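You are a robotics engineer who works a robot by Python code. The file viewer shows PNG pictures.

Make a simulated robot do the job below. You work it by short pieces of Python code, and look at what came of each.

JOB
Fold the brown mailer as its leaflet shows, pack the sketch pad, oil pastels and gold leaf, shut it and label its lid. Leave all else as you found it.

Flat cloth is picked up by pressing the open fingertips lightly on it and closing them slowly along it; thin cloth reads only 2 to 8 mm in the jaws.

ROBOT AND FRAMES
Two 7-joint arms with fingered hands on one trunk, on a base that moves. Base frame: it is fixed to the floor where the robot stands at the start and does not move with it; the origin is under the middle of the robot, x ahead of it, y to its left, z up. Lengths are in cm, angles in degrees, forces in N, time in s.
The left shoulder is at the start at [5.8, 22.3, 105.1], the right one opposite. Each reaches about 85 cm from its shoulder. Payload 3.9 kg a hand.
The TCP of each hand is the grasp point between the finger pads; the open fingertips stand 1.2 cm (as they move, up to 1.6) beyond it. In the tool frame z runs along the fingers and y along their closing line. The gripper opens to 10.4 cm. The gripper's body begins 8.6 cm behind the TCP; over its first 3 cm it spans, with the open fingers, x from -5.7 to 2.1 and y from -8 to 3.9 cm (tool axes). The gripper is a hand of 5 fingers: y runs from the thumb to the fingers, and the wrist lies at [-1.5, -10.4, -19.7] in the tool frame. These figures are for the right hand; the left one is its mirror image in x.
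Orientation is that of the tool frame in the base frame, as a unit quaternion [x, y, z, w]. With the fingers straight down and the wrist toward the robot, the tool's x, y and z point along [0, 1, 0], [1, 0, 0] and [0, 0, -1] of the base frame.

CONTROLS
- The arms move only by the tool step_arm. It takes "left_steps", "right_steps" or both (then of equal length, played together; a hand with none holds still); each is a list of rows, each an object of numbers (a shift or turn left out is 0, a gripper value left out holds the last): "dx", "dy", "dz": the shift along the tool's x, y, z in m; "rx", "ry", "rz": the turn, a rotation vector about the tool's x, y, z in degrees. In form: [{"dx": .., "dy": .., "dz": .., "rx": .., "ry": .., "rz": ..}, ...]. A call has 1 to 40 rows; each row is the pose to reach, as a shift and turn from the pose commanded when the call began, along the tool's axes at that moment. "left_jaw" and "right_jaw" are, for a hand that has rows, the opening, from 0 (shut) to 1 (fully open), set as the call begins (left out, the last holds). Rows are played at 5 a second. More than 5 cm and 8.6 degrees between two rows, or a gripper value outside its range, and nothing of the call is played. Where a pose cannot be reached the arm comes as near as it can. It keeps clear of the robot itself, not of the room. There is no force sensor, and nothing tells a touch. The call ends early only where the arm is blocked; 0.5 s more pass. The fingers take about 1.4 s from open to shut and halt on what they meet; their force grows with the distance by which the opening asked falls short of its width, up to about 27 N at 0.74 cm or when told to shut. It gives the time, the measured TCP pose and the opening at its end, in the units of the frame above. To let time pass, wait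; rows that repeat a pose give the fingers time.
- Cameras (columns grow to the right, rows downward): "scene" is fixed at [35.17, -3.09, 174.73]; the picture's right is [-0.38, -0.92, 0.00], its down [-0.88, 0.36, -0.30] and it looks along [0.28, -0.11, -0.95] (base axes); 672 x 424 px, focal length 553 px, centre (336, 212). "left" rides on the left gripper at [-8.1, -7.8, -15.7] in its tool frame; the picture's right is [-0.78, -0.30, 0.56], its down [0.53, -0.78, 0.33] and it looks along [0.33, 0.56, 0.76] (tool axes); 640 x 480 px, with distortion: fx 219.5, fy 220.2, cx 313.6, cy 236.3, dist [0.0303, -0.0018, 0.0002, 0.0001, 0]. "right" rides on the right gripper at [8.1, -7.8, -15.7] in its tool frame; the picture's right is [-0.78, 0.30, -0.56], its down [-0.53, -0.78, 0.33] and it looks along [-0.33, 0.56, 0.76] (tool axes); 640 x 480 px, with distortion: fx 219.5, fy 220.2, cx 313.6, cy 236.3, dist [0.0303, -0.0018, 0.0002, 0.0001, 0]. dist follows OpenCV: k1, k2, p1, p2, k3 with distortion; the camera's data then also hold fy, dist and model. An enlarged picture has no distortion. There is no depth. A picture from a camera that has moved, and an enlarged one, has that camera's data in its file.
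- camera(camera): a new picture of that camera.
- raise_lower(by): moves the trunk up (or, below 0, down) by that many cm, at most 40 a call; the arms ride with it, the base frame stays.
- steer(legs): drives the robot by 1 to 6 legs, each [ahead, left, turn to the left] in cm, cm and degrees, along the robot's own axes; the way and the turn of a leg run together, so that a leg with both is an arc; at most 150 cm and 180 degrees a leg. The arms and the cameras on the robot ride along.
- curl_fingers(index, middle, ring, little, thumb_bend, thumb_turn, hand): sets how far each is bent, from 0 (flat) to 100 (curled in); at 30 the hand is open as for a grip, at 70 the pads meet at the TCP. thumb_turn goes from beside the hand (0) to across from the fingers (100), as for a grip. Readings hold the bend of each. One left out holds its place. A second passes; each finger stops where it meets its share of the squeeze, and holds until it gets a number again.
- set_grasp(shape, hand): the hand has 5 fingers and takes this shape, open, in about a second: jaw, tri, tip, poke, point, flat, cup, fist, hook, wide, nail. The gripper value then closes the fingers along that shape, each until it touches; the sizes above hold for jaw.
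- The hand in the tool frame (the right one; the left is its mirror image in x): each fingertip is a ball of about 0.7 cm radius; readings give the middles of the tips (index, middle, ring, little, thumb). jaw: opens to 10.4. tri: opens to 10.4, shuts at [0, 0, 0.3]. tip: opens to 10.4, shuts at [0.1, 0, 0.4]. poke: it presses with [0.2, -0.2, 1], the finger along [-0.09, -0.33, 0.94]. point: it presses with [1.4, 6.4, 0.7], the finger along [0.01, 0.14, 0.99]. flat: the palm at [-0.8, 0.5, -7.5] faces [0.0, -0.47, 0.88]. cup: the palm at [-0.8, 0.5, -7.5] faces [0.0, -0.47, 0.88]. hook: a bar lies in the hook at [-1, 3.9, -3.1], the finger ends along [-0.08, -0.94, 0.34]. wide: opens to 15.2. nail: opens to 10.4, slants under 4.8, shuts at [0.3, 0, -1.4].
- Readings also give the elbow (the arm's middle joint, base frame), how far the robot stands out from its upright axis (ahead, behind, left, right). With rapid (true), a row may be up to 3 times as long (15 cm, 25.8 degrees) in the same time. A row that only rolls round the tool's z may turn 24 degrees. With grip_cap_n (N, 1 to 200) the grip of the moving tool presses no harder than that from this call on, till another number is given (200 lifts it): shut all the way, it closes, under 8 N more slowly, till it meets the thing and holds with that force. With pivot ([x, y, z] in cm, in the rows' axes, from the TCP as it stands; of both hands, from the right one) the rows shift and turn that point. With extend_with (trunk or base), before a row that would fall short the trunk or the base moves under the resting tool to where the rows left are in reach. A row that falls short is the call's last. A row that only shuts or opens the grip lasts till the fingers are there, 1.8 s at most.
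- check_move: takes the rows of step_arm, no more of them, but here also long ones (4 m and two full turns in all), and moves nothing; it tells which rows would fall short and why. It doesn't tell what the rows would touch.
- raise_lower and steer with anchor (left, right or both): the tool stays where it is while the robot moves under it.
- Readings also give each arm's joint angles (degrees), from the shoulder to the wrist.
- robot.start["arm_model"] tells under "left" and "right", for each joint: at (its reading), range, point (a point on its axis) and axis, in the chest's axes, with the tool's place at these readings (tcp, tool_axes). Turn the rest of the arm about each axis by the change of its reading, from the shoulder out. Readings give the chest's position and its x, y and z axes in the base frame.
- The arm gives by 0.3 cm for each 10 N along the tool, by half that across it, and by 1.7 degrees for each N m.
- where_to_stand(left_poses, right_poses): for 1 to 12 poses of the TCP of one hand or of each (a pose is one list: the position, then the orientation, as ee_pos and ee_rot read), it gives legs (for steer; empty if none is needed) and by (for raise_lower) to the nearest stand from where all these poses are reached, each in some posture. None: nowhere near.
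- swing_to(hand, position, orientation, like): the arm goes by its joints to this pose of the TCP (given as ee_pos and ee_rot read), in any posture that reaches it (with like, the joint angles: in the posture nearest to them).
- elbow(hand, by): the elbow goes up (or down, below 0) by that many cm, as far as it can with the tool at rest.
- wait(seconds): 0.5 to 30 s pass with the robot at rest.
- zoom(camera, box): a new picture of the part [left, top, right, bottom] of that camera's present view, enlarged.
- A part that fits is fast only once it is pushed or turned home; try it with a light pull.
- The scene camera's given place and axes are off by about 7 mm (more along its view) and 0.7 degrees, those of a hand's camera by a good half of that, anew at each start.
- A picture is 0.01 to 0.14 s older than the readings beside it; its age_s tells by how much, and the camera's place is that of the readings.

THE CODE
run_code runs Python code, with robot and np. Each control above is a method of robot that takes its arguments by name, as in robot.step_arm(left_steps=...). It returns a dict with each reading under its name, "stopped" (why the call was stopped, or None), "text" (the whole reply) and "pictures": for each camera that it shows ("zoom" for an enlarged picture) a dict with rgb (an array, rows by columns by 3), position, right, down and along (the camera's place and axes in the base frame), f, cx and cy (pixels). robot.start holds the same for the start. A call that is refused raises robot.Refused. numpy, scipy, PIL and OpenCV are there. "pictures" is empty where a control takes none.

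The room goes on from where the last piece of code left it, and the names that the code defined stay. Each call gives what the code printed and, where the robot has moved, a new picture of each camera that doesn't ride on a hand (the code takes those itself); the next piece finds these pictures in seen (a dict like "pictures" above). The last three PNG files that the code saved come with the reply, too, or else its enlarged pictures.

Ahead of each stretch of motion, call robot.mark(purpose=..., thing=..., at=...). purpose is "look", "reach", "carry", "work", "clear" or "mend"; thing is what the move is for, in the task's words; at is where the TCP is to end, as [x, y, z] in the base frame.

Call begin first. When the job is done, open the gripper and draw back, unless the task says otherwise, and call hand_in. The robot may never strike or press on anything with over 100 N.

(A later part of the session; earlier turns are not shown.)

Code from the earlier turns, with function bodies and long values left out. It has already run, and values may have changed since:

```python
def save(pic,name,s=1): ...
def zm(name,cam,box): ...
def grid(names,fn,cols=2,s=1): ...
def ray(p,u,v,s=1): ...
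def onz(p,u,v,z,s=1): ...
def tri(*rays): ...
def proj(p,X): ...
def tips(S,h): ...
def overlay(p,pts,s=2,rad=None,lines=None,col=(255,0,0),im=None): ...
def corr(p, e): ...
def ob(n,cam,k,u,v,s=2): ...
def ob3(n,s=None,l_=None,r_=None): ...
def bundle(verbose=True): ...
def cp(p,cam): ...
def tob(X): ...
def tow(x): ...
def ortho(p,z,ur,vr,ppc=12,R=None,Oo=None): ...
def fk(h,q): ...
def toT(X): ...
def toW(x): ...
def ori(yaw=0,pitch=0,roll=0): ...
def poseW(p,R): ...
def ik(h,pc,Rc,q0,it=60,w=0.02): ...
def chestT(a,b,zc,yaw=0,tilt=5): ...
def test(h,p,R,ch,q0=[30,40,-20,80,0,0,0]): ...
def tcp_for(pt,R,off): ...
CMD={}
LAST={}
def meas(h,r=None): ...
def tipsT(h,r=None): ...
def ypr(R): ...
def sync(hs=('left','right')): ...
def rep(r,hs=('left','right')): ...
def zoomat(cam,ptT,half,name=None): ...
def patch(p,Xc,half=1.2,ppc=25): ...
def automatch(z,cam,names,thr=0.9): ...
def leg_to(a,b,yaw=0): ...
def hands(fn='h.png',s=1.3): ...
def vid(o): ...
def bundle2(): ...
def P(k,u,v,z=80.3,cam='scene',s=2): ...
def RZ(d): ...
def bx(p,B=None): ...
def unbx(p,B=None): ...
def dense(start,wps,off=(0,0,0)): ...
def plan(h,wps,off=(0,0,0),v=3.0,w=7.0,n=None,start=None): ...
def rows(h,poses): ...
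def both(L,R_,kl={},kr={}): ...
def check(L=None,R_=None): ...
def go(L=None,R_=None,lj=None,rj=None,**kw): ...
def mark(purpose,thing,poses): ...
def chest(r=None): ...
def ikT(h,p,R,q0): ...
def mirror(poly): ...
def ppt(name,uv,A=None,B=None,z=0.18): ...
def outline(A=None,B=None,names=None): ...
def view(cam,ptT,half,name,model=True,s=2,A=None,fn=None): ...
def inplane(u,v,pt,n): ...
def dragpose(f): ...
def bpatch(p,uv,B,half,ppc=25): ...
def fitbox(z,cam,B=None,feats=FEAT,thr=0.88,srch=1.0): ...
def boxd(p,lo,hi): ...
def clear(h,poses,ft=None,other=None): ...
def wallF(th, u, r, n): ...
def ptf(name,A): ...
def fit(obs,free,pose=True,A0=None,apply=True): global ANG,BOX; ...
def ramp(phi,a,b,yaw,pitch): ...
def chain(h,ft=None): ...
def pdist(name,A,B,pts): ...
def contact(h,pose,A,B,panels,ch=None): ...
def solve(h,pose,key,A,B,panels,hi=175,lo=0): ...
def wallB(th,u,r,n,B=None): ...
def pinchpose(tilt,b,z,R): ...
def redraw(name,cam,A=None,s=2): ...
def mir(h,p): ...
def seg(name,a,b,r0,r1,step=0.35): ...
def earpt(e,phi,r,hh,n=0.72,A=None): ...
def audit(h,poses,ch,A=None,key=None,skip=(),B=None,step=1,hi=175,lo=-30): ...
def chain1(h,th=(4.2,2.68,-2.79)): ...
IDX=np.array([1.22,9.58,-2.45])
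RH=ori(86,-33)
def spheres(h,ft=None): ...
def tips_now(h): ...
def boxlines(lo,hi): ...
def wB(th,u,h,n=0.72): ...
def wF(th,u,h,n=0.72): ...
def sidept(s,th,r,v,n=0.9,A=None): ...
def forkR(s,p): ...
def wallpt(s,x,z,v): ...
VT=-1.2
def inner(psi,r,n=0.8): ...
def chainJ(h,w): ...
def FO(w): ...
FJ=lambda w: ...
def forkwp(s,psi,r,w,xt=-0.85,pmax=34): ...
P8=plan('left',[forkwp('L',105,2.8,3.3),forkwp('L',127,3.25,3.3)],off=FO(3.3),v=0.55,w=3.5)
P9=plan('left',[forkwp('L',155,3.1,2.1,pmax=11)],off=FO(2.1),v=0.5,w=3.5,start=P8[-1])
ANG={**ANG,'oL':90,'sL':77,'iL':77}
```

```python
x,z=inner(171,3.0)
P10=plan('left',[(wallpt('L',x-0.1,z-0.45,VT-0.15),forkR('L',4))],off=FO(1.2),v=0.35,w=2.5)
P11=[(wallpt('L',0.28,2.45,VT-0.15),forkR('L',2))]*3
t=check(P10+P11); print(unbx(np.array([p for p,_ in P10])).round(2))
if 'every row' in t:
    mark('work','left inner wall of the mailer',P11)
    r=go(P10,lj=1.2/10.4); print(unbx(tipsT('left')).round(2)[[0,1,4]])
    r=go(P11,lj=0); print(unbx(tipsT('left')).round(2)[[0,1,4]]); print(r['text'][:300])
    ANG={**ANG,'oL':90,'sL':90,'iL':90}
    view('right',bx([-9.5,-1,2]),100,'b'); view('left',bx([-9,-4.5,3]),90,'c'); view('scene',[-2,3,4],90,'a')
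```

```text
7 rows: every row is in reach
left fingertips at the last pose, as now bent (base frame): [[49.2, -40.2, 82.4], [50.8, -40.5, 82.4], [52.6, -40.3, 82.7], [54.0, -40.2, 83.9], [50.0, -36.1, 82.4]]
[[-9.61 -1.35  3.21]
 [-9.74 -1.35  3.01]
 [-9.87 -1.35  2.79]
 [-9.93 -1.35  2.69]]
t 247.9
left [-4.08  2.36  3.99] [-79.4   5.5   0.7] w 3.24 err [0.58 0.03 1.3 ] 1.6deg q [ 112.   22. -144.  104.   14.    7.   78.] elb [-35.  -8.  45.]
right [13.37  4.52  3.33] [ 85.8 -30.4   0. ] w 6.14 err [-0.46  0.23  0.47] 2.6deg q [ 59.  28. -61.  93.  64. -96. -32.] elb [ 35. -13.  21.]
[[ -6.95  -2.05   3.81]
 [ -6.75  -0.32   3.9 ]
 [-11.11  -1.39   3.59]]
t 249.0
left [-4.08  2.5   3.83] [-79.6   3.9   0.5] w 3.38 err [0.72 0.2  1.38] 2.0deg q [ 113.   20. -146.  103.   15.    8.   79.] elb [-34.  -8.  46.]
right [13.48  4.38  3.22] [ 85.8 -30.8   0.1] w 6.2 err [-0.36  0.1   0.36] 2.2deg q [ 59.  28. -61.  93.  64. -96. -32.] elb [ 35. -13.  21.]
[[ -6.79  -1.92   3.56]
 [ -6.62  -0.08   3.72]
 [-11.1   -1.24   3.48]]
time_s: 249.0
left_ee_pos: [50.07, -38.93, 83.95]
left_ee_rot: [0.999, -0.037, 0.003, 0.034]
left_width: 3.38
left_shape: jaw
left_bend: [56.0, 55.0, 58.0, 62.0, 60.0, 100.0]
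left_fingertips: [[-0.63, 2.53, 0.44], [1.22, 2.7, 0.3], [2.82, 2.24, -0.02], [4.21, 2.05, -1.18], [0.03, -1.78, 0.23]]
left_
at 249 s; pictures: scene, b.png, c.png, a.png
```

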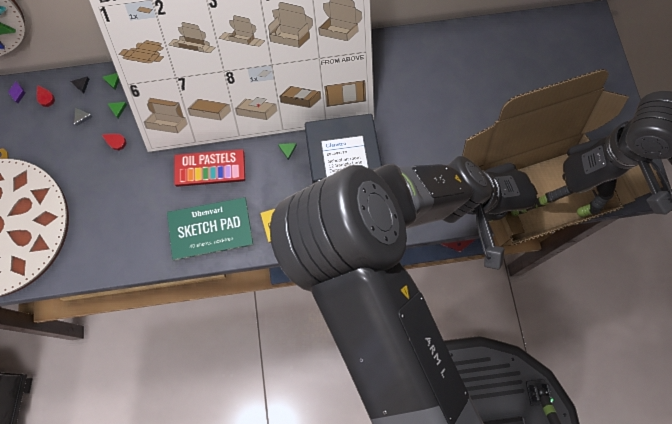

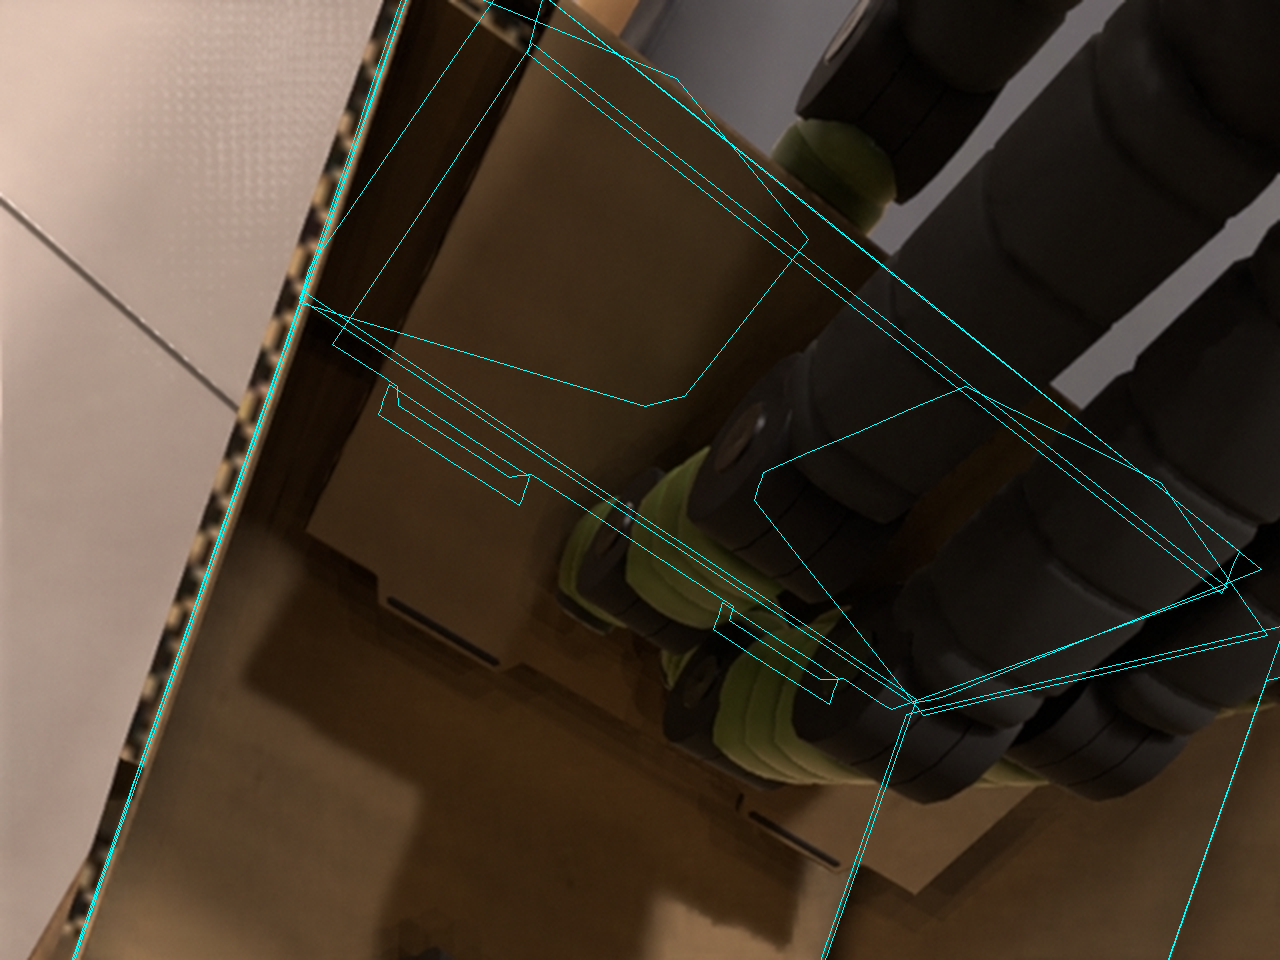

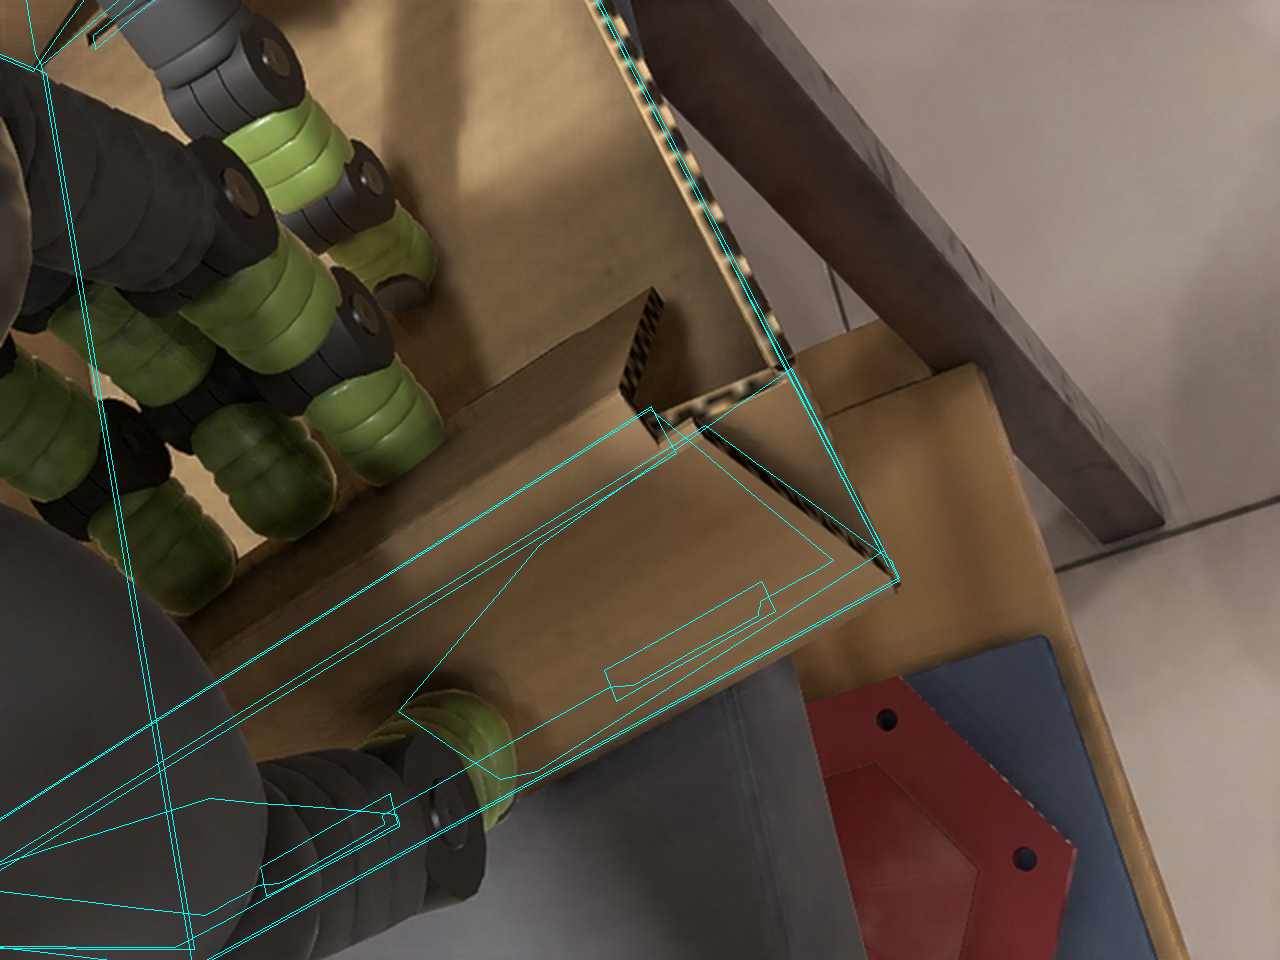

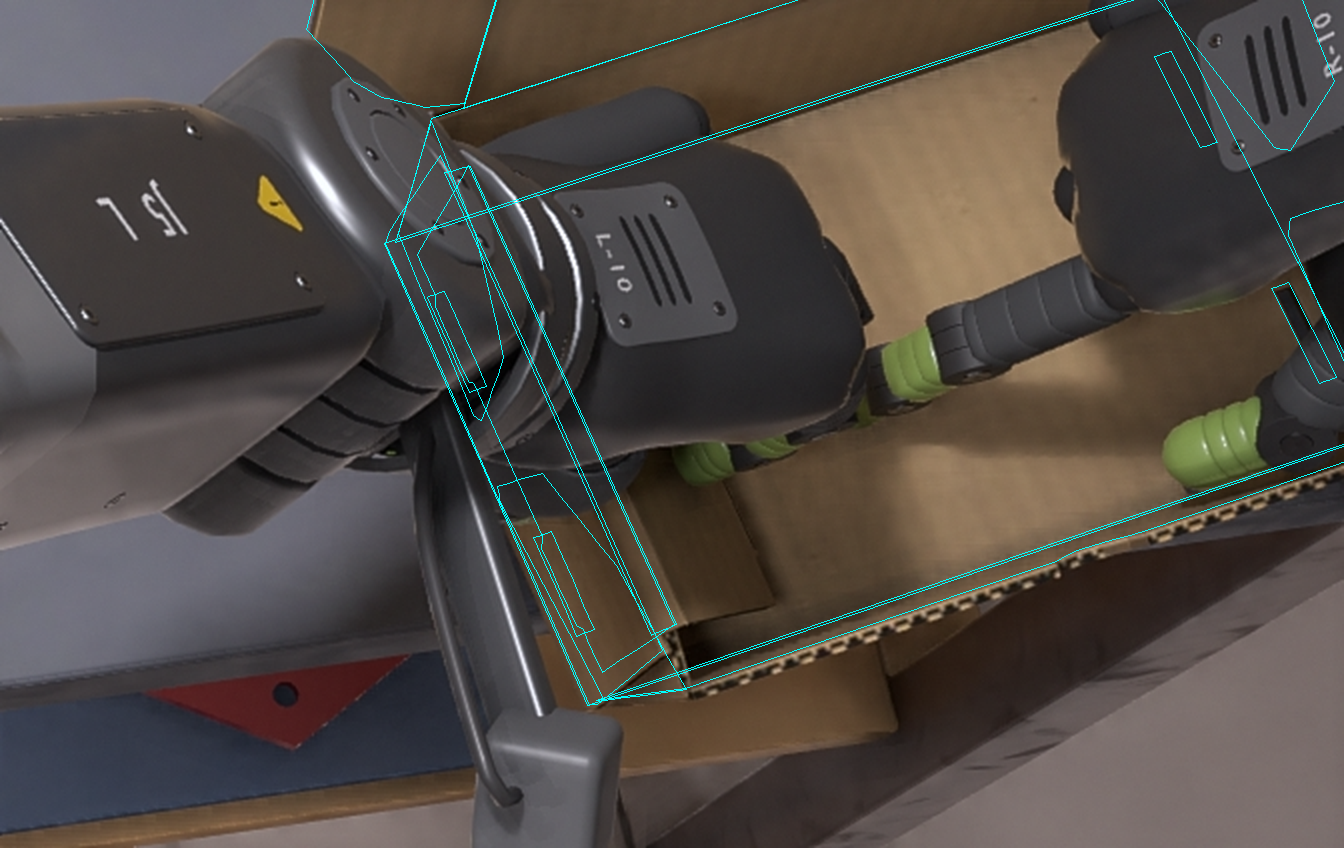

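```python
ANG={**ANG,'oL':91,'sL':60,'iL':78,'eFL':97,'eBL':97}
view('left',bx([-9.5,-5.8,5.2]),40,'c'); view('scene',bx([-8.5,-5,4]),28,'a'); view('scene',bx([-9.5,6,5]),28,'b')
```

```text
at 249 s; pictures: c.png, a.png, b.png
```

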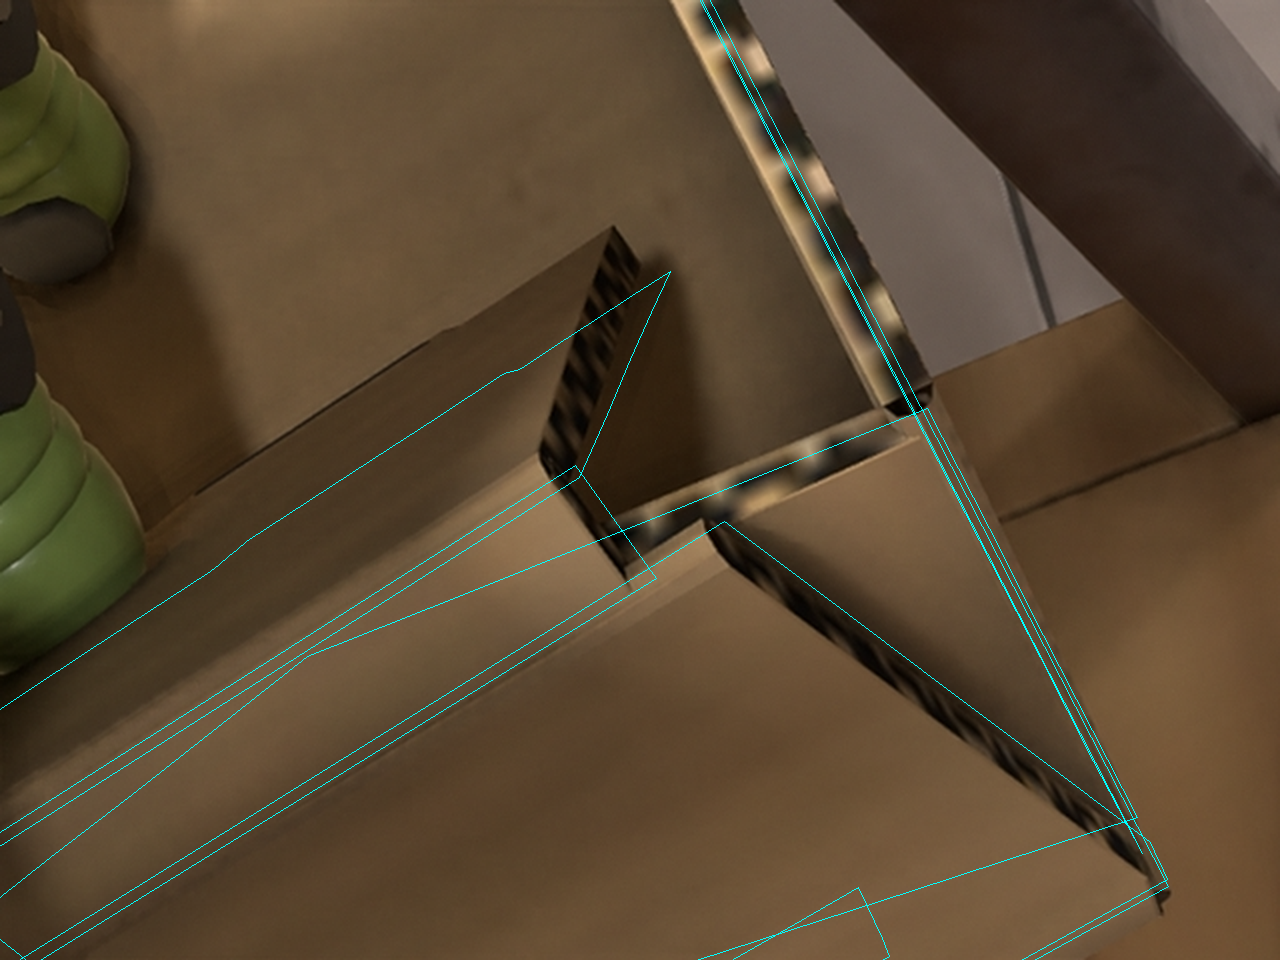

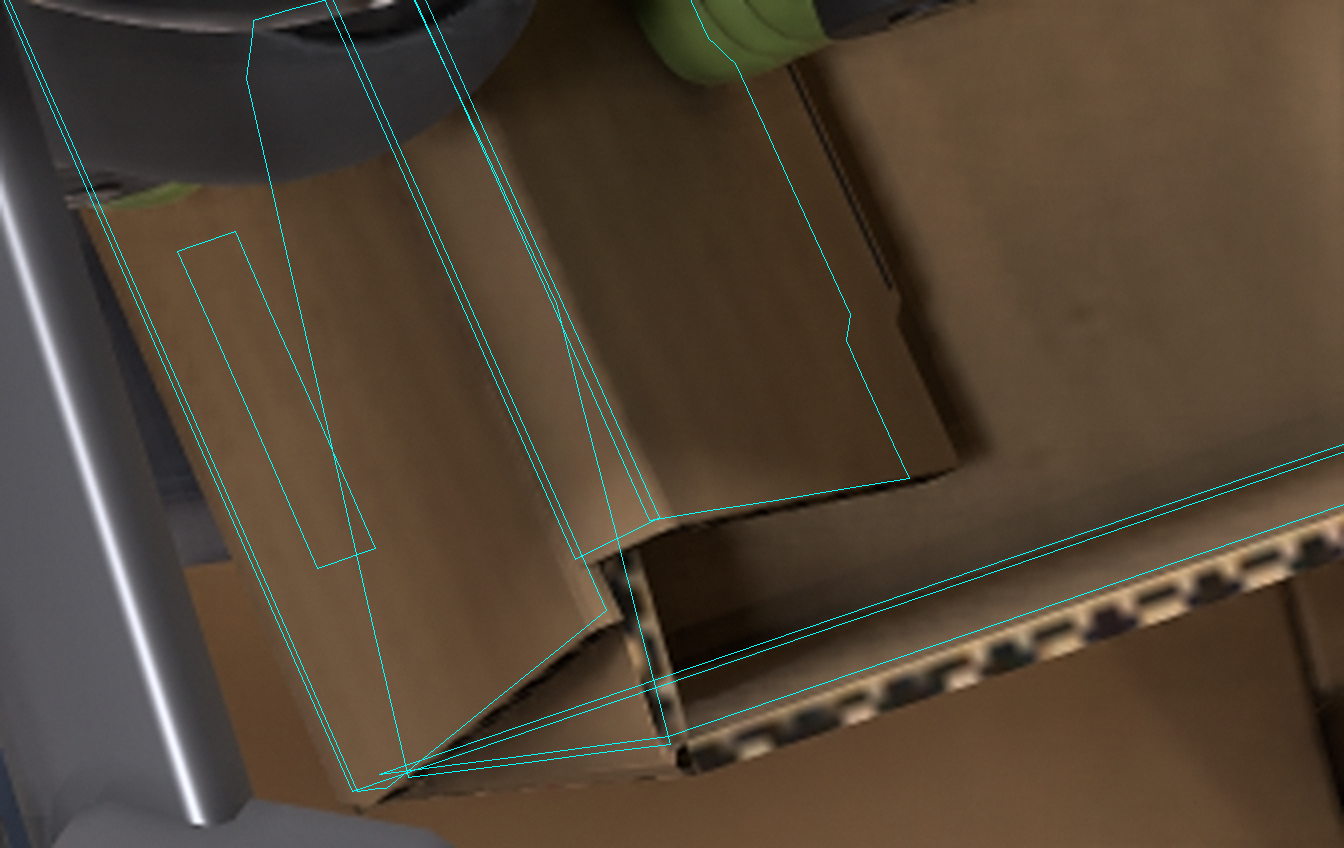

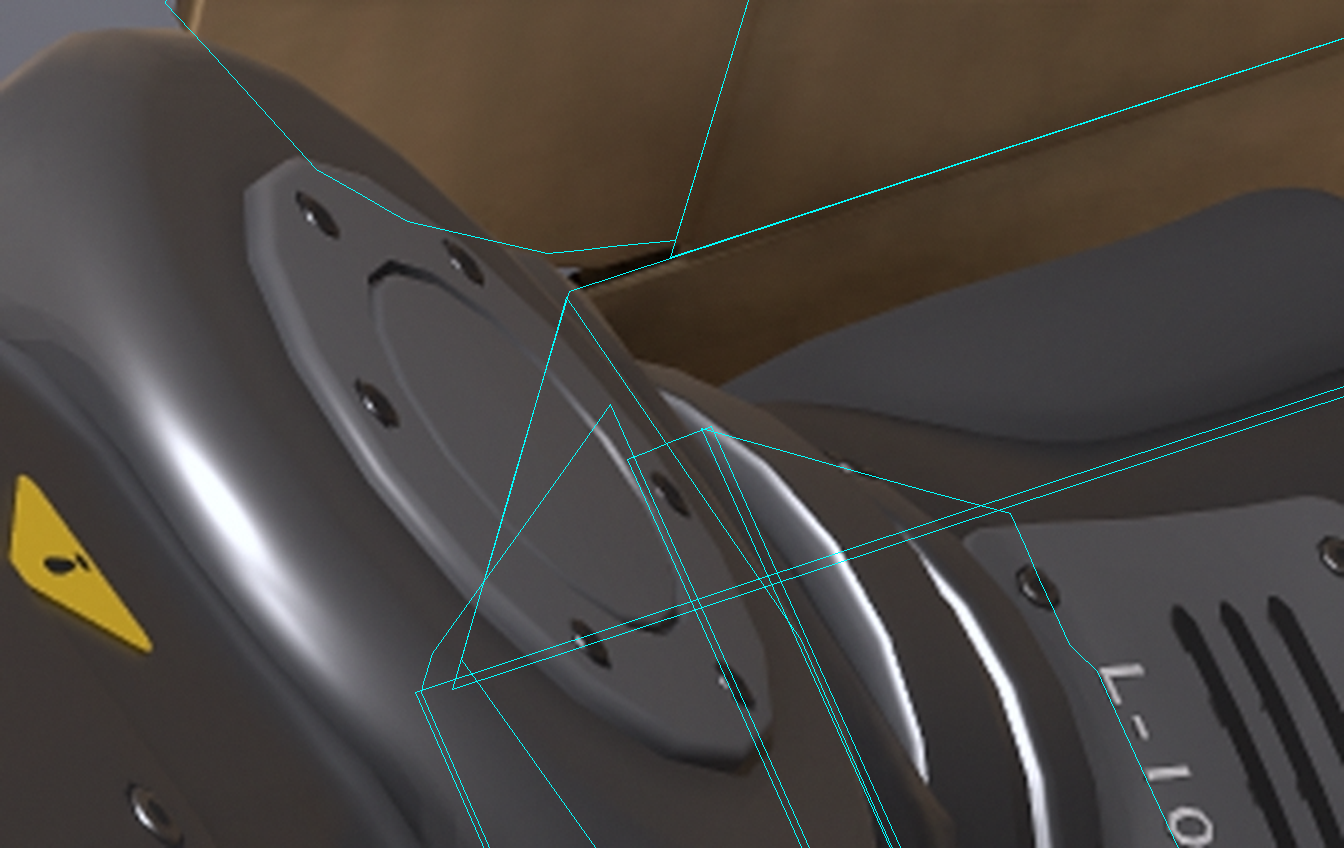

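```python
print([ (j['range']) for j in robot.start['arm_model']['left']['joints']] if 'joints' in robot.start['arm_model']['left'] else robot.start['arm_model']['left'])
BOX=np.array([4.82,5.42,10.7])
m=meas('left')
P1=plan('left',[(m[0]+[0,0,-0.25],forkR('L',5))],v=0.6,n=2)
P2=plan('left',[(wallpt('L',3.5,4.5,VT-0.15),forkR('L',12)),(wallpt('L',3.33,5.5,VT-0.15),forkR('L',22))],off=FO(3.3),v=0.5,w=4,start=P1[-1])
print(unbx(np.array([p for p,_ in P1+P2])).round(2)); t=check(P1+P2)
if 'every row' in t:
    mark('mend','left inner wall of the mailer: ease it off the ear',P2)
    r=go(P1); r=go(P2,lj=3.3/10.4); print(unbx(tipsT('left')).round(2)[[0,1,4]])
    ANG={**ANG,'oL':88,'sL':50,'iL':62,'eFL':88,'eBL':88}
    view('left',bx([-9.5,-5.8,5.2]),50,'c'); view('scene',bx([-8.5,0,4]),60,'a'); view('right',bx([-8,0,4]),130,'b')
```

```text
{'at': [68.1, 8.3, -26.7, 92.72, 17.43, -108.09, 28.34], 'range': [[-66.0, 170.0], [-23.0, 147.0], [-147.0, 147.0], [2.0, 144.0], [-164.0, 164.0], [-115.0, 115.0], [-172.0, 172.0]], 'point': [[3.83, 15.49, 0.02], [3.84, 22.44, 0.01], [12.87, 23.85, -3.6], [34.72, 26.26, -10.42], [39.96, 22.15, -3.12], [47.11, 12.9, 13.79], [51.11, 12.89, 10.02]], 'axis': [[-0.0002, -1.0, 0.0013], [0.3715, 0.0011, 0.9284], [-0.9187, -0.1437, 0.3678], [-0.0474, -0.8846, -0.464], [-0.3479, 0.45, -0.8225], [-0.3257, -0.8807, -0.3441], [-0.7277, 0.0011, 0.6859]], 'slides': [False, False, False, False, False, False, False], 'tcp': [60.73, 11.37, -3.89], 'tool_axes': [[0.0001, 1.0, -0.0016], [0.9857, 0.0002, 0.1683], [0.1683, -0.0016, -0.9857]]}
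[[-9.64 -1.24  3.04]
 [-9.29 -1.21  3.58]
 [-9.29 -1.25  3.77]
 [-9.28 -1.31  4.11]
 [-9.28 -1.35  4.41]
 [-9.32 -1.35  4.62]
 [-9.36 -1.35  4.84]
 [-9.37 -1.35  4.94]]
8 rows: every row is in reach
left fingertips at the last pose, as now bent (base frame): [[49.0, -41.1, 85.7], [50.8, -41.3, 85.9], [52.4, -41.0, 86.0], [53.9, -40.3, 87.0], [49.9, -37.1, 84.3]]
t 250.0
left [-4.07  2.41  4.02] [-79.5   5.5  -0. ] w 3.19 err [ 0.01 -0.09  0.44] 0.5deg q [ 112.   22. -144.  103.   14.    8.   78.] elb [-34.  -8.  45.]
right [13.26  4.53  3.31] [ 86.  -30.4  -0.1] w 5.95 err [-0.58  0.24  0.45] 2.6deg q [ 59.  28. -61.  93.  64. -96. -32.] elb [ 35. -13.  21.]
t 252.5
left [-4.27  2.31  5.07] [-79.2  22.   -0.2] w 3.28 err [-0.13 -0.04  0.13] 0.2deg q [  96.   40. -127.  105.    4.   12.   72.] elb [-43. -11.  37.]
right [13.23  4.5   3.31] [ 86.2 -30.5   0.2] w 6.01 err [-0.6   0.22  0.45] 2.5deg q [ 59.  28. -61.  93.  65. -96. -32.] elb [ 35. -13.  21.]
[[ -7.11  -1.95   5.6 ]
 [ -6.97  -0.27   5.7 ]
 [-11.23  -1.39   4.18]]
at 253 s; pictures: scene, c.png, a.png, b.png
```

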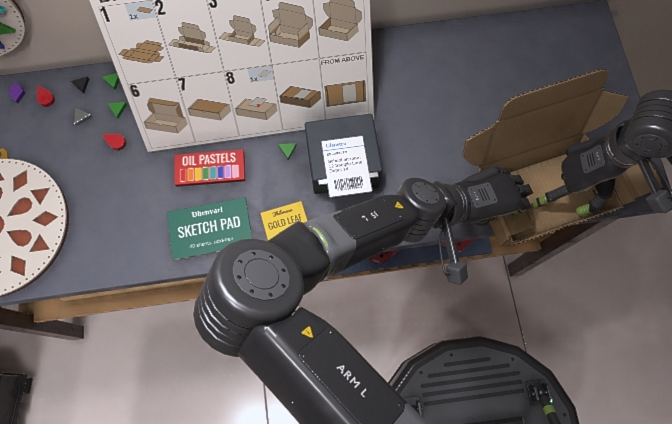

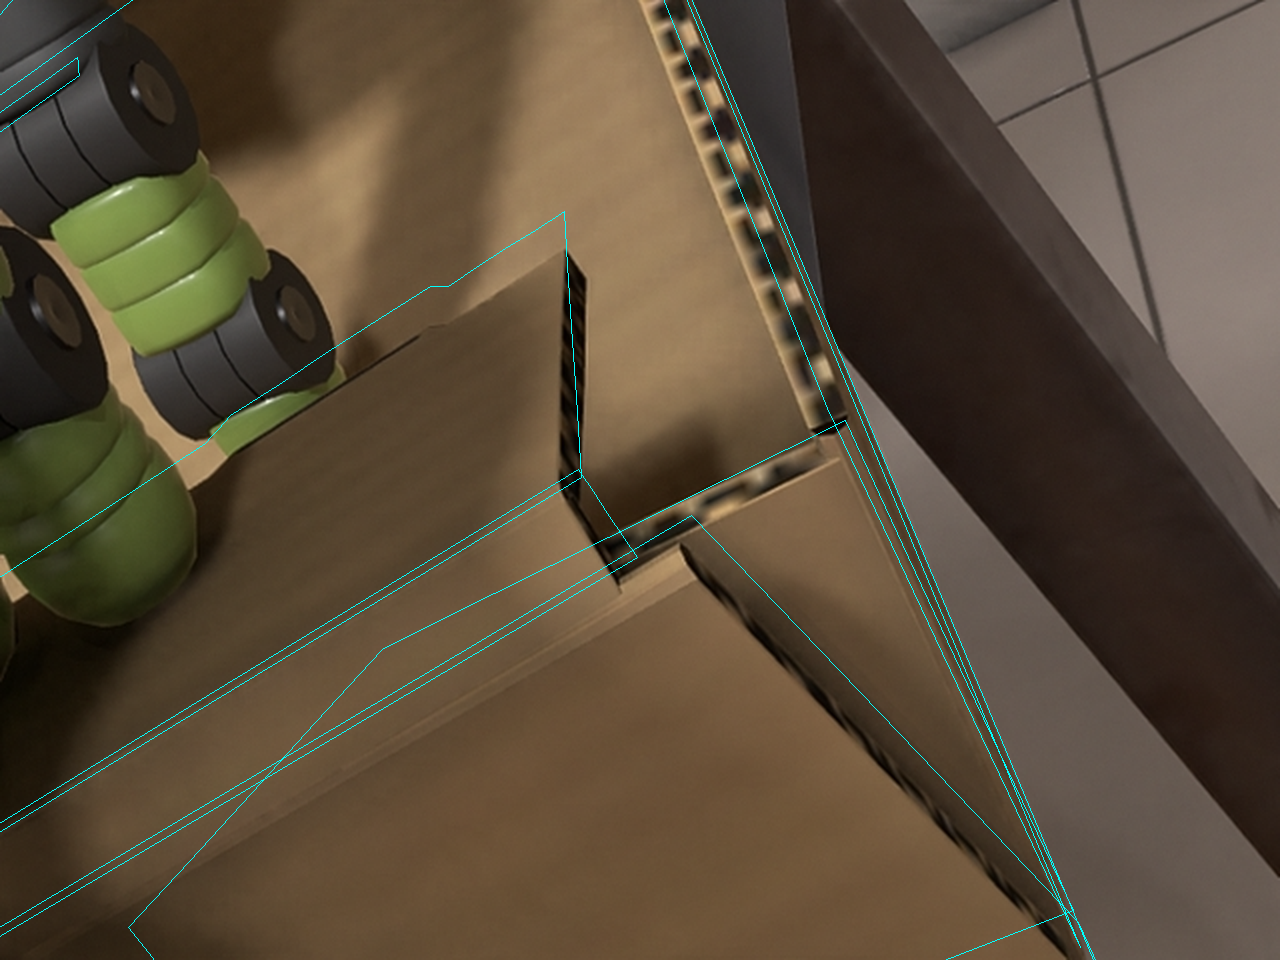

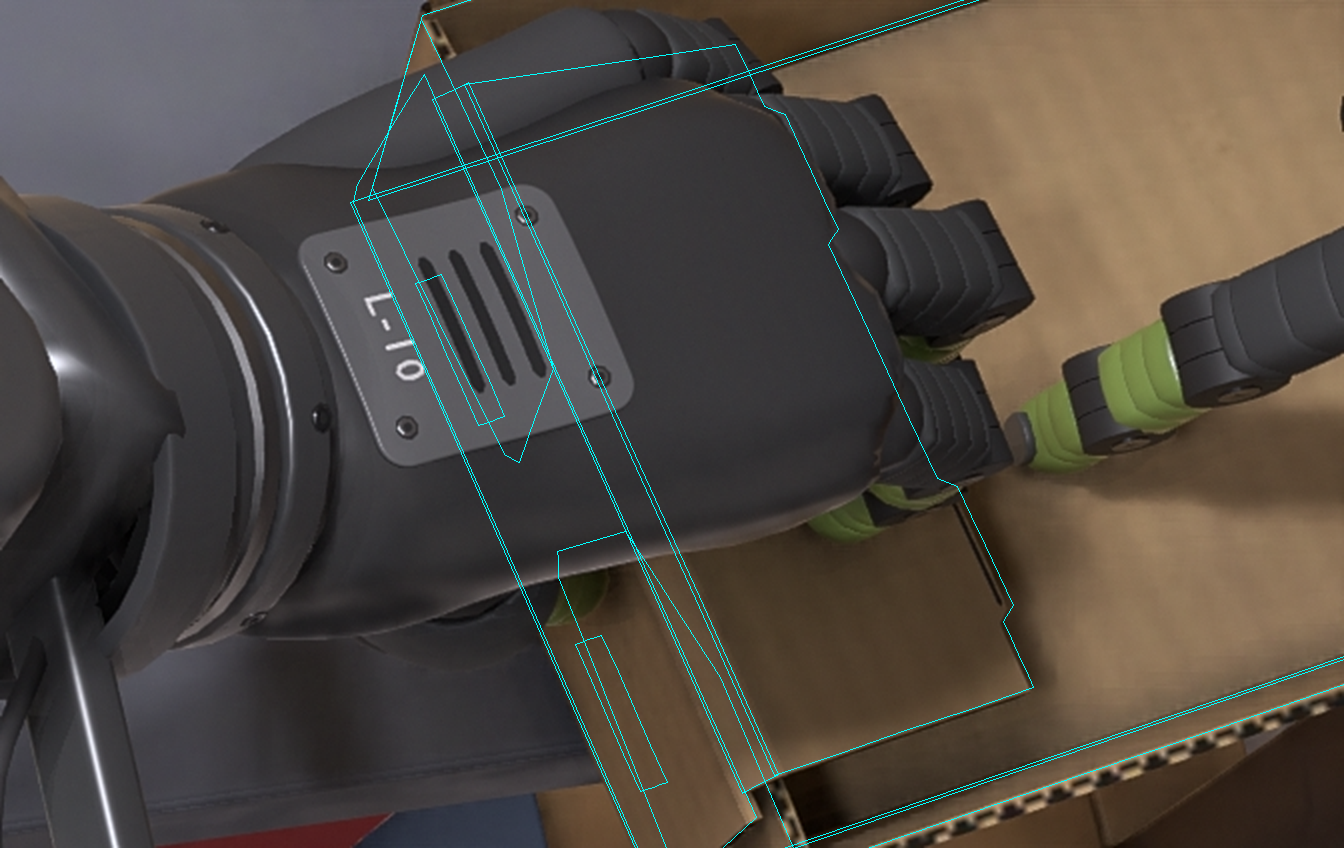

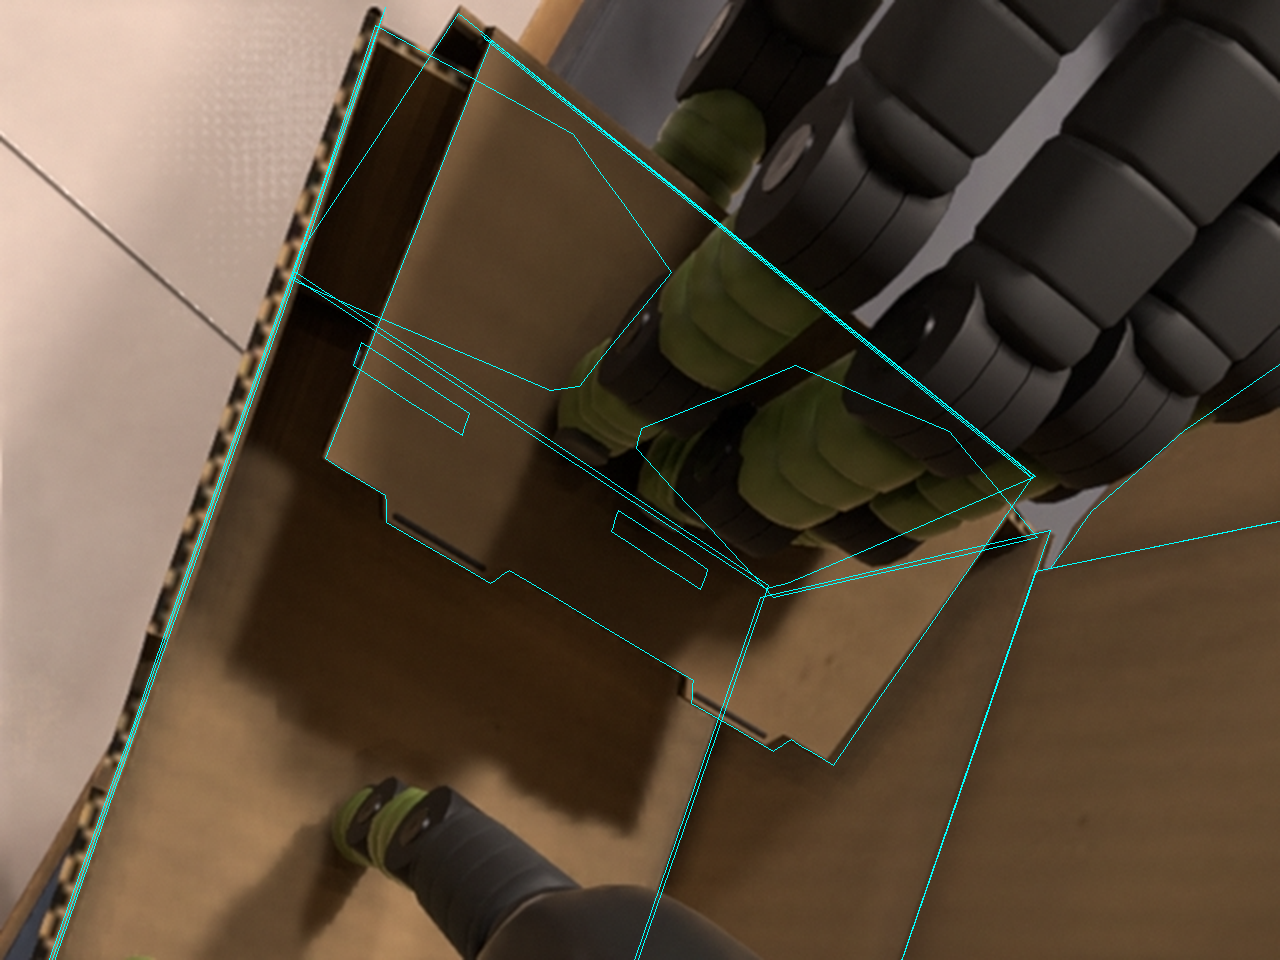

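```python
ch=chain1('right',(4.1,2.7,-2.75)); FT={'left':None,'right':None}
RH2=ori(86,-28)
w=[(bx([-0.7,-1.4,3.5]),RH),(bx([-0.5,-3.5,6.8]),RH2),(bx([-2.5,-7.5,7.2]),RH2),(bx([-5.0,-9.2,6.0]),RH2),(bx([-5.5,-8.7,4.3]),RH2)]
P1=plan('right',w,off=IDX,v=1.7,w=5)
P2=plan('right',[(wF(89,-5.5,4.3),RH2)],off=IDX,v=0.45,w=5,start=P1[-1])
audit('right',P1,ch,skip=['floor']); audit('right',P2,ch,key='F',hi=110); t=check(None,P1+P2); clear('right',P1+P2)
```

```text
0  | (0.29, 'F', 'Ta0.0')
1  | (0.72, 'F', 'Ta0.0')
2  | (1.67, 'F', 'Ta0.0')
3  | (2.39, 'F', 'Ta0.0')
4  | (3.33, 'F', 'I0.0')
5  | (2.33, 'F', 'I0.0')
6  | (1.3, 'F', 'I0.0')
7  | (0.86, 'F', 'I0.0')
8  | (0.75, 'F', 'I0.0')
9  | (1.04, 'F', 'I0.0')
10  | (0.89, 'F', 'I0.3')
11  | (0.66, 'F', 'I1.4')
0 F=74 by I1.4 at [ -4.9 -12.   -0.7] | (2.08, 'iL', 'I0.0')
1 F=78 by I1.4 at [ -4.9 -11.9  -0.7] | (1.68, 'iL', 'I0.0')
2 F=83 by I1.4 at [ -4.9 -11.8  -0.8] | (1.28, 'iL', 'I0.0')
3 F=87 by I1.4 at [ -4.9 -11.7  -0.8] | (0.88, 'iL', 'I0.0')
4 F=89 by I1.4 at [ -4.9 -11.7  -0.8] | (0.67, 'iL', 'I0.0')
17 rows: every row is in reach
right fingertips at the last pose, as now bent (base frame): [[44.1, -42.3, 84.6], [43.7, -50.2, 92.2], [45.2, -50.6, 92.9], [46.5, -51.0, 93.3], [39.5, -47.3, 87.9]]
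right {'table': (-0.3, 't0', 0), 'hand': (3.7, 't0', 't0', 16)}
at 253 s; pictures: scene
```

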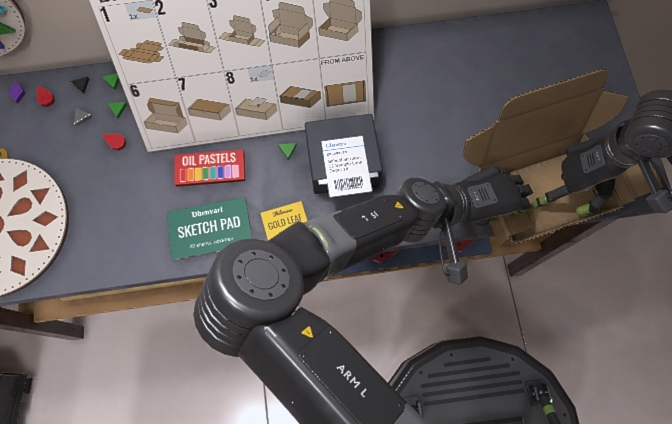

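```python
w=[(bx([-0.7,-0.9,3.8]),RH),(bx([-0.5,-3.5,7.1]),RH2),(bx([-2.5,-7.8,7.5]),RH2),(bx([-5.0,-9.6,6.0]),RH2),(bx([-5.5,-9.0,4.3]),RH2)]
P1=plan('right',w,off=IDX,v=1.7,w=5)
P2=plan('right',[(wF(89,-5.5,4.3),RH2)],off=IDX,v=0.45,w=5,start=P1[-1])
mark('mend','front wall of the mailer, pressed upright',P2)
r=go(None,P1+P2); print(unbx(tipsT('right'))[0],unbx(tipsT('left')).round(2)[[0,1,4]])
ANG={**ANG,'F':88}
view('left',bx([-8,-5.8,4]),90,'c'); view('scene',bx([0,0,4]),110,'a')
```

```text
t 257.5
left [-4.16  2.2   4.98] [-79.2  22.   -0.2] w 3.07 err [-0.02 -0.15  0.04] 0.2deg q [  96.   40. -126.  105.    4.   11.   72.] elb [-43. -11.  36.]
right [10.5  -1.89  6.72] [ 86.1 -28.2   0.2] w 5.87 err [ 0.12  0.03 -0.02] 0.3deg q [ 59.  31. -62. 109.  68. -99. -18.] elb [ 37. -14.  21.]
[-5.19 -6.98  4.3 ] [[ -7.13  -2.15   5.49]
 [ -7.14  -0.42   5.49]
 [-11.14  -1.52   4.09]]
at 257 s; pictures: scene, c.png, a.png
```

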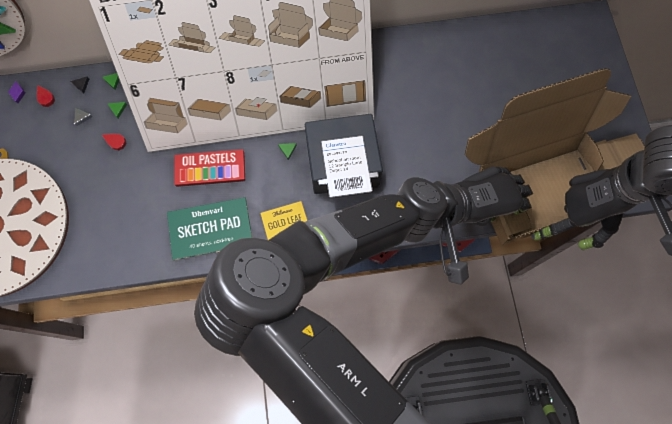

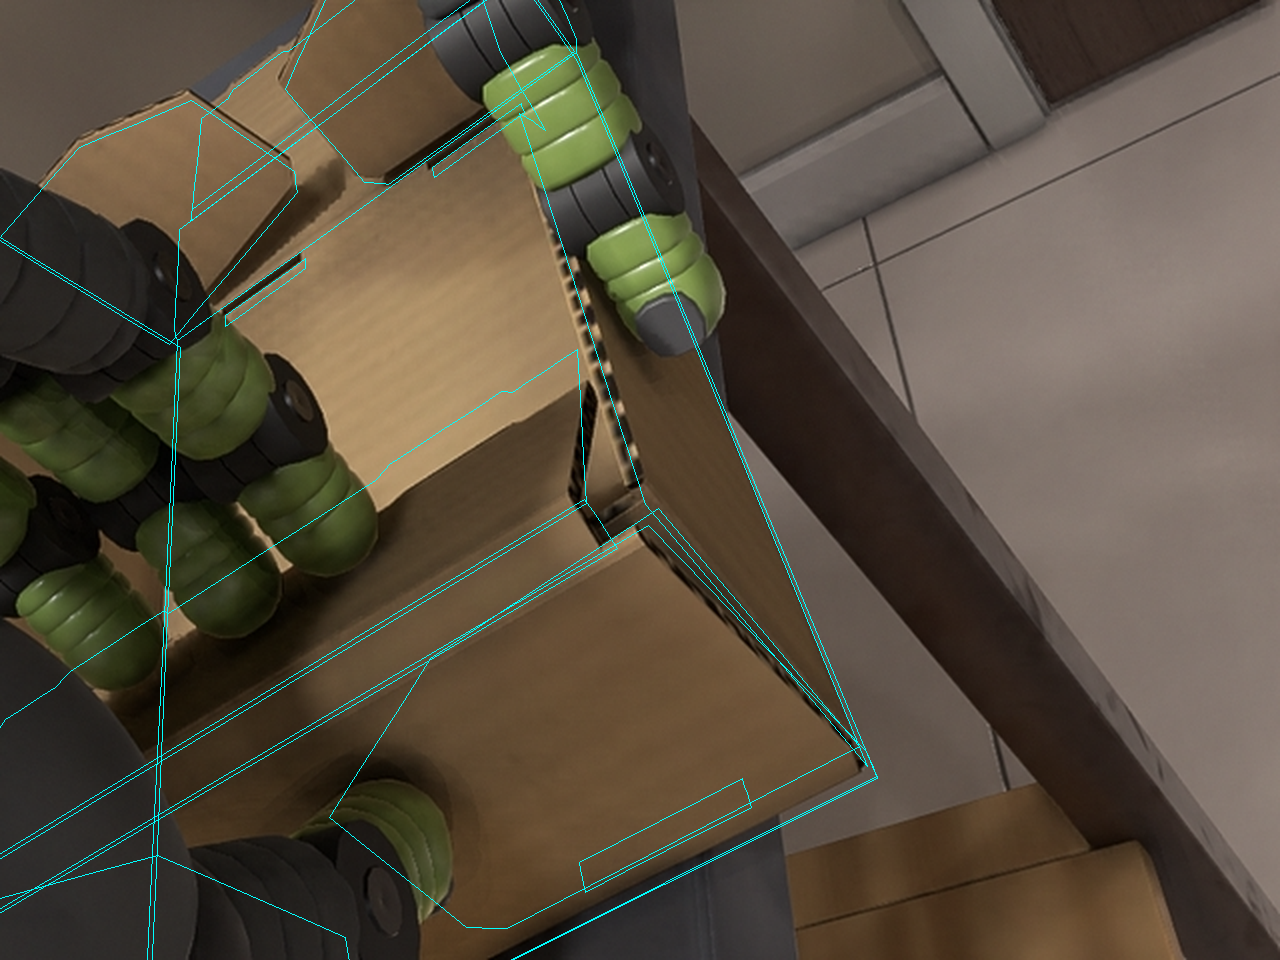

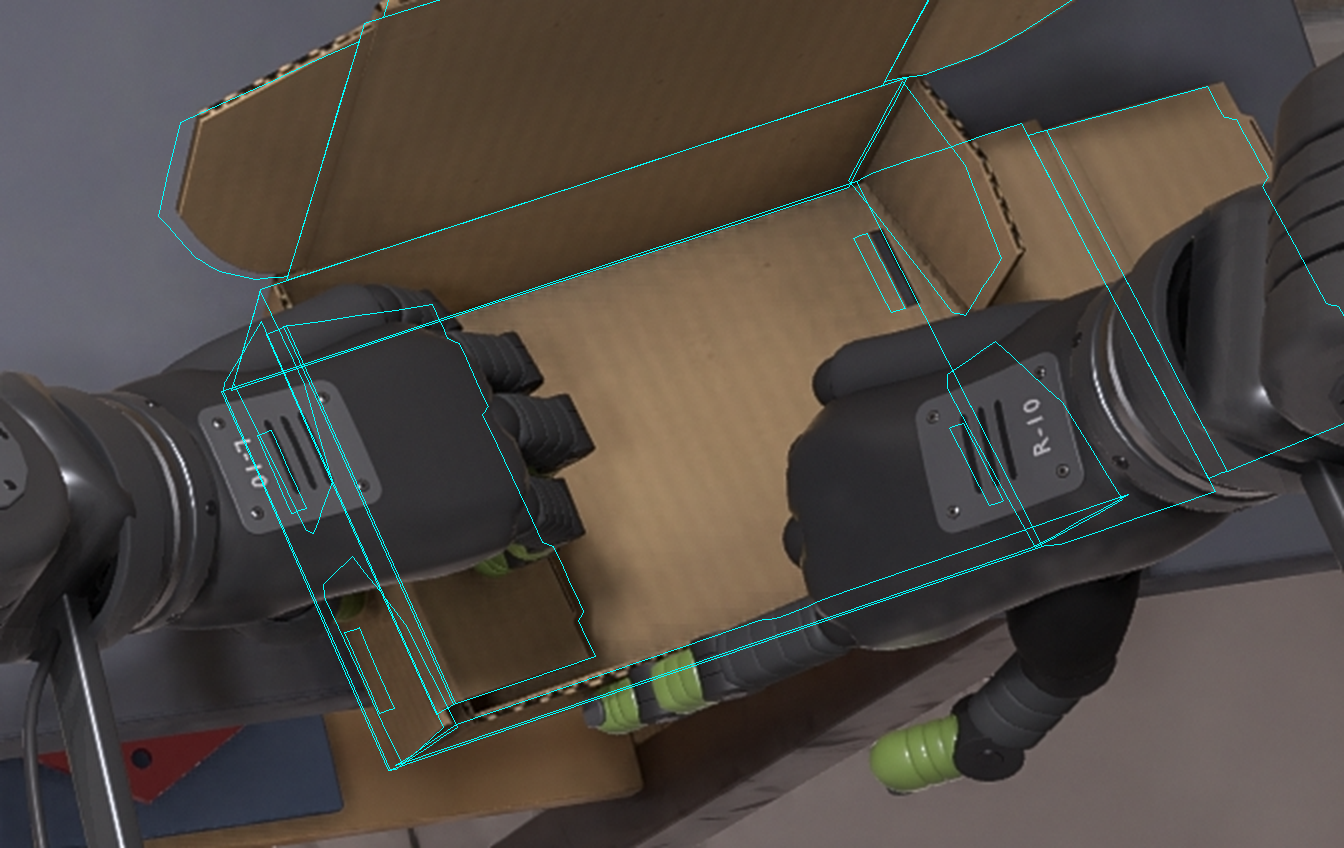

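```python
BOX=np.array([5.2,5.55,10.7]); ANG={**ANG,'F':85,'oL':84}
def lidpt(B,u,h,n=0.75,lid=0,A=None):
    pn='tuck' if h>17.27 else 'lid'
    return ppt(pn,[(u,6.08+h)],{**(A or ANG),'B':B,'lid':lid},z=-n)[0]
w=[(bx([-5.3,-8.2,4.8]),RH2),(bx([-3,-7.5,9.5]),ori(86,-22)),(bx([6,2,18.5]),ori(88,-8)),(bx([10.4,8.5,21]),ori(90,0)),(bx([10.2,12.4,20.3]),ori(92,2)),(bx([7,12.6,19.4]),ori(93,2))]
P1=plan('right',w,off=IDX,v=3,w=6)
P2=plan('right',[(lidpt(79,6.5,19.8),ori(93,2)),(lidpt(87,6.5,19.8,lid=2),ori(93,2))],off=IDX,v=0.8,w=5,start=P1[-1])
audit('right',P1,ch,skip=['floor'])
for p in P2:
    for t in np.arange(100,70,-0.5):
        c=contact('right',p,{**ANG,'B':t},BOX,['lid','tuck','wR'],ch)
        if c[0]<=0: break
    print(t,c)
t=check(None,P1+P2); clear('right',P1+P2)
cj=chainJ('left',3.3)+[('w',np.array([1.5,-10.4,-19.7]),5.2),('w0',np.array([1.5,-6,-14.2]),3.8),('side',np.array([4.3,0,-10]),1.6)]
for B_,l_ in ((86,2),(88,4)): print(contact('left',CMD['left'],{**ANG,'B':B_,'lid':l_},BOX,['B','lid','wL','tuck'],cj))
```

```text
0  | (0.8, 'F', 'I0.7')
1  | (1.48, 'F', 'I0.0')
2  | (3.55, 'F', 'I0.0')
3  | (5.33, 'F', 'I0.0')
4  | (7.39, 'F', 'I0.0')
5  | (5.73, 'wR', 'Lm0.0')
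6  | (4.85, 'wR', 'Lm0.0')
7  | (4.77, 'wR', 'Rm0.0')
8  | (4.72, 'wR', 'Rm0.0')
9  | (3.2, 'tuck', 'I0.0')
10  | (1.89, 'tuck', 'I0.0')
11  | (1.21, 'tuck', 'I0.0')
12  | (1.33, 'tuck', 'I0.7')
13  | (1.07, 'tuck', 'I2.1')
76.0 (-0.1, 'tuck', 'I2.1', array([ 8.6, 27.4, -0.7]))
78.0 (-0.11, 'tuck', 'I2.1', array([ 8.4, 27.3, -0.8]))
80.5 (-0.03, 'tuck', 'I2.4', array([ 8.5, 27.3, -0.9]))
82.5 (-0.01, 'tuck', 'I2.4', array([ 8.5, 27.2, -0.9]))
84.0 (-0.16, 'tuck', 'I2.4', array([ 8.5, 27.2, -0.7]))
86.5 (-0.06, 'tuck', 'I2.4', array([ 8.5, 27.3, -0.8]))
88.5 (-0.02, 'tuck', 'I2.4', array([ 8.5, 27.3, -0.9]))
89.0 (-0.13, 'tuck', 'I2.4', array([ 8.5, 27.3, -0.7]))
22 rows: every row is in reach
right fingertips at the last pose, as now bent (base frame): [[57.7, -55.8, 99.9], [57.8, -66.3, 102.9], [59.2, -66.9, 103.5], [60.5, -67.3, 103.9], [53.7, -61.9, 99.8]]
right {'table': (5.2, 't0', 0), 'hand': (5.0, 't0', 't0', 0)}
(2.4, 'wL', 'Lp3.8', array([-10.2,  19. ,   3.7]))
(1.67, 'wL', 'side', array([-13.3,  20.3,   3.4]))
at 257 s; pictures: scene
```

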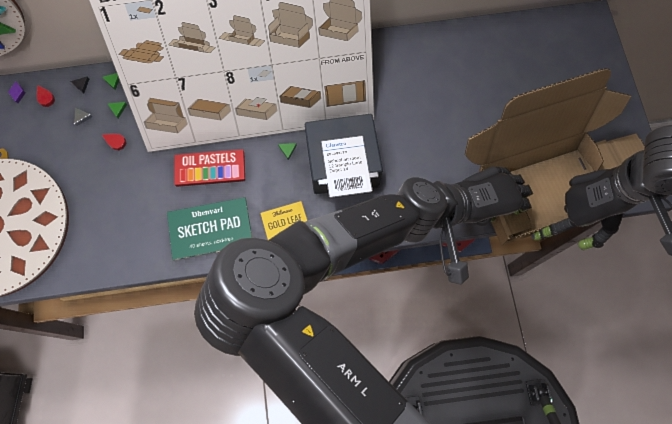

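```python
RL=ori(107,2)
w=[(bx([-5.3,-8.2,4.8]),RH2),(bx([-3,-7.5,9.5]),ori(86,-22)),(bx([6,2,18.5]),ori(92,-8)),(bx([10.5,8.5,20.6]),ori(100,0)),(bx([10.2,12.3,19.8]),ori(105,2)),(bx([7,12.2,18.7]),RL)]
P1=plan('right',w,off=IDX,v=3,w=6)
P2=plan('right',[(lidpt(79,6.5,19.0),RL),(lidpt(87,6.5,19.0,lid=2),RL)],off=IDX,v=0.8,w=5,start=P1[-1])
print(min(contact('right',p,ANG,BOX,['lid','tuck','wR'],ch)[0] for p in P1),contact('right',P2[-1],{**ANG,'B':87,'lid':2},BOX,['lid','tuck','wR'],ch))
t=check(None,P1+P2)
if 'every row' in t:
    mark('mend','back wall of the mailer, held upright by its lid',P2)
    r=go(None,P1+P2); print(unbx(tipsT('right'))[0],unbx(tipsT('left')).round(2)[[0,1,4]])
    ANG={**ANG,'B':86,'lid':2}
    view('left',bx([-8,-5.8,4]),90,'c'); view('scene',bx([0,0,4]),110,'a'); view('right',bx([-6,2,4]),130,'b')
```

```text
1.1 (0.03, 'tuck', 'I0.0', array([ 6.5, 25.1, -0.7]))
22 rows: right hand would fall short: row 12, 13, 14, 15, 16, 17, 18 (row 12: the arm is stretched; short by 1.9 cm and 2.0 degrees; another posture of the arm reaches the last pose; with extend_with the robot looks for a place from which the rows are in reach)
right fingertips at the last pose, as now bent (base frame): [[57.7, -55.8, 99.1], [60.3, -66.0, 102.1], [61.9, -66.2, 102.7], [63.3, -66.3, 103.1], [55.3, -62.7, 99.0]]
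at 257 s; pictures: scene
```

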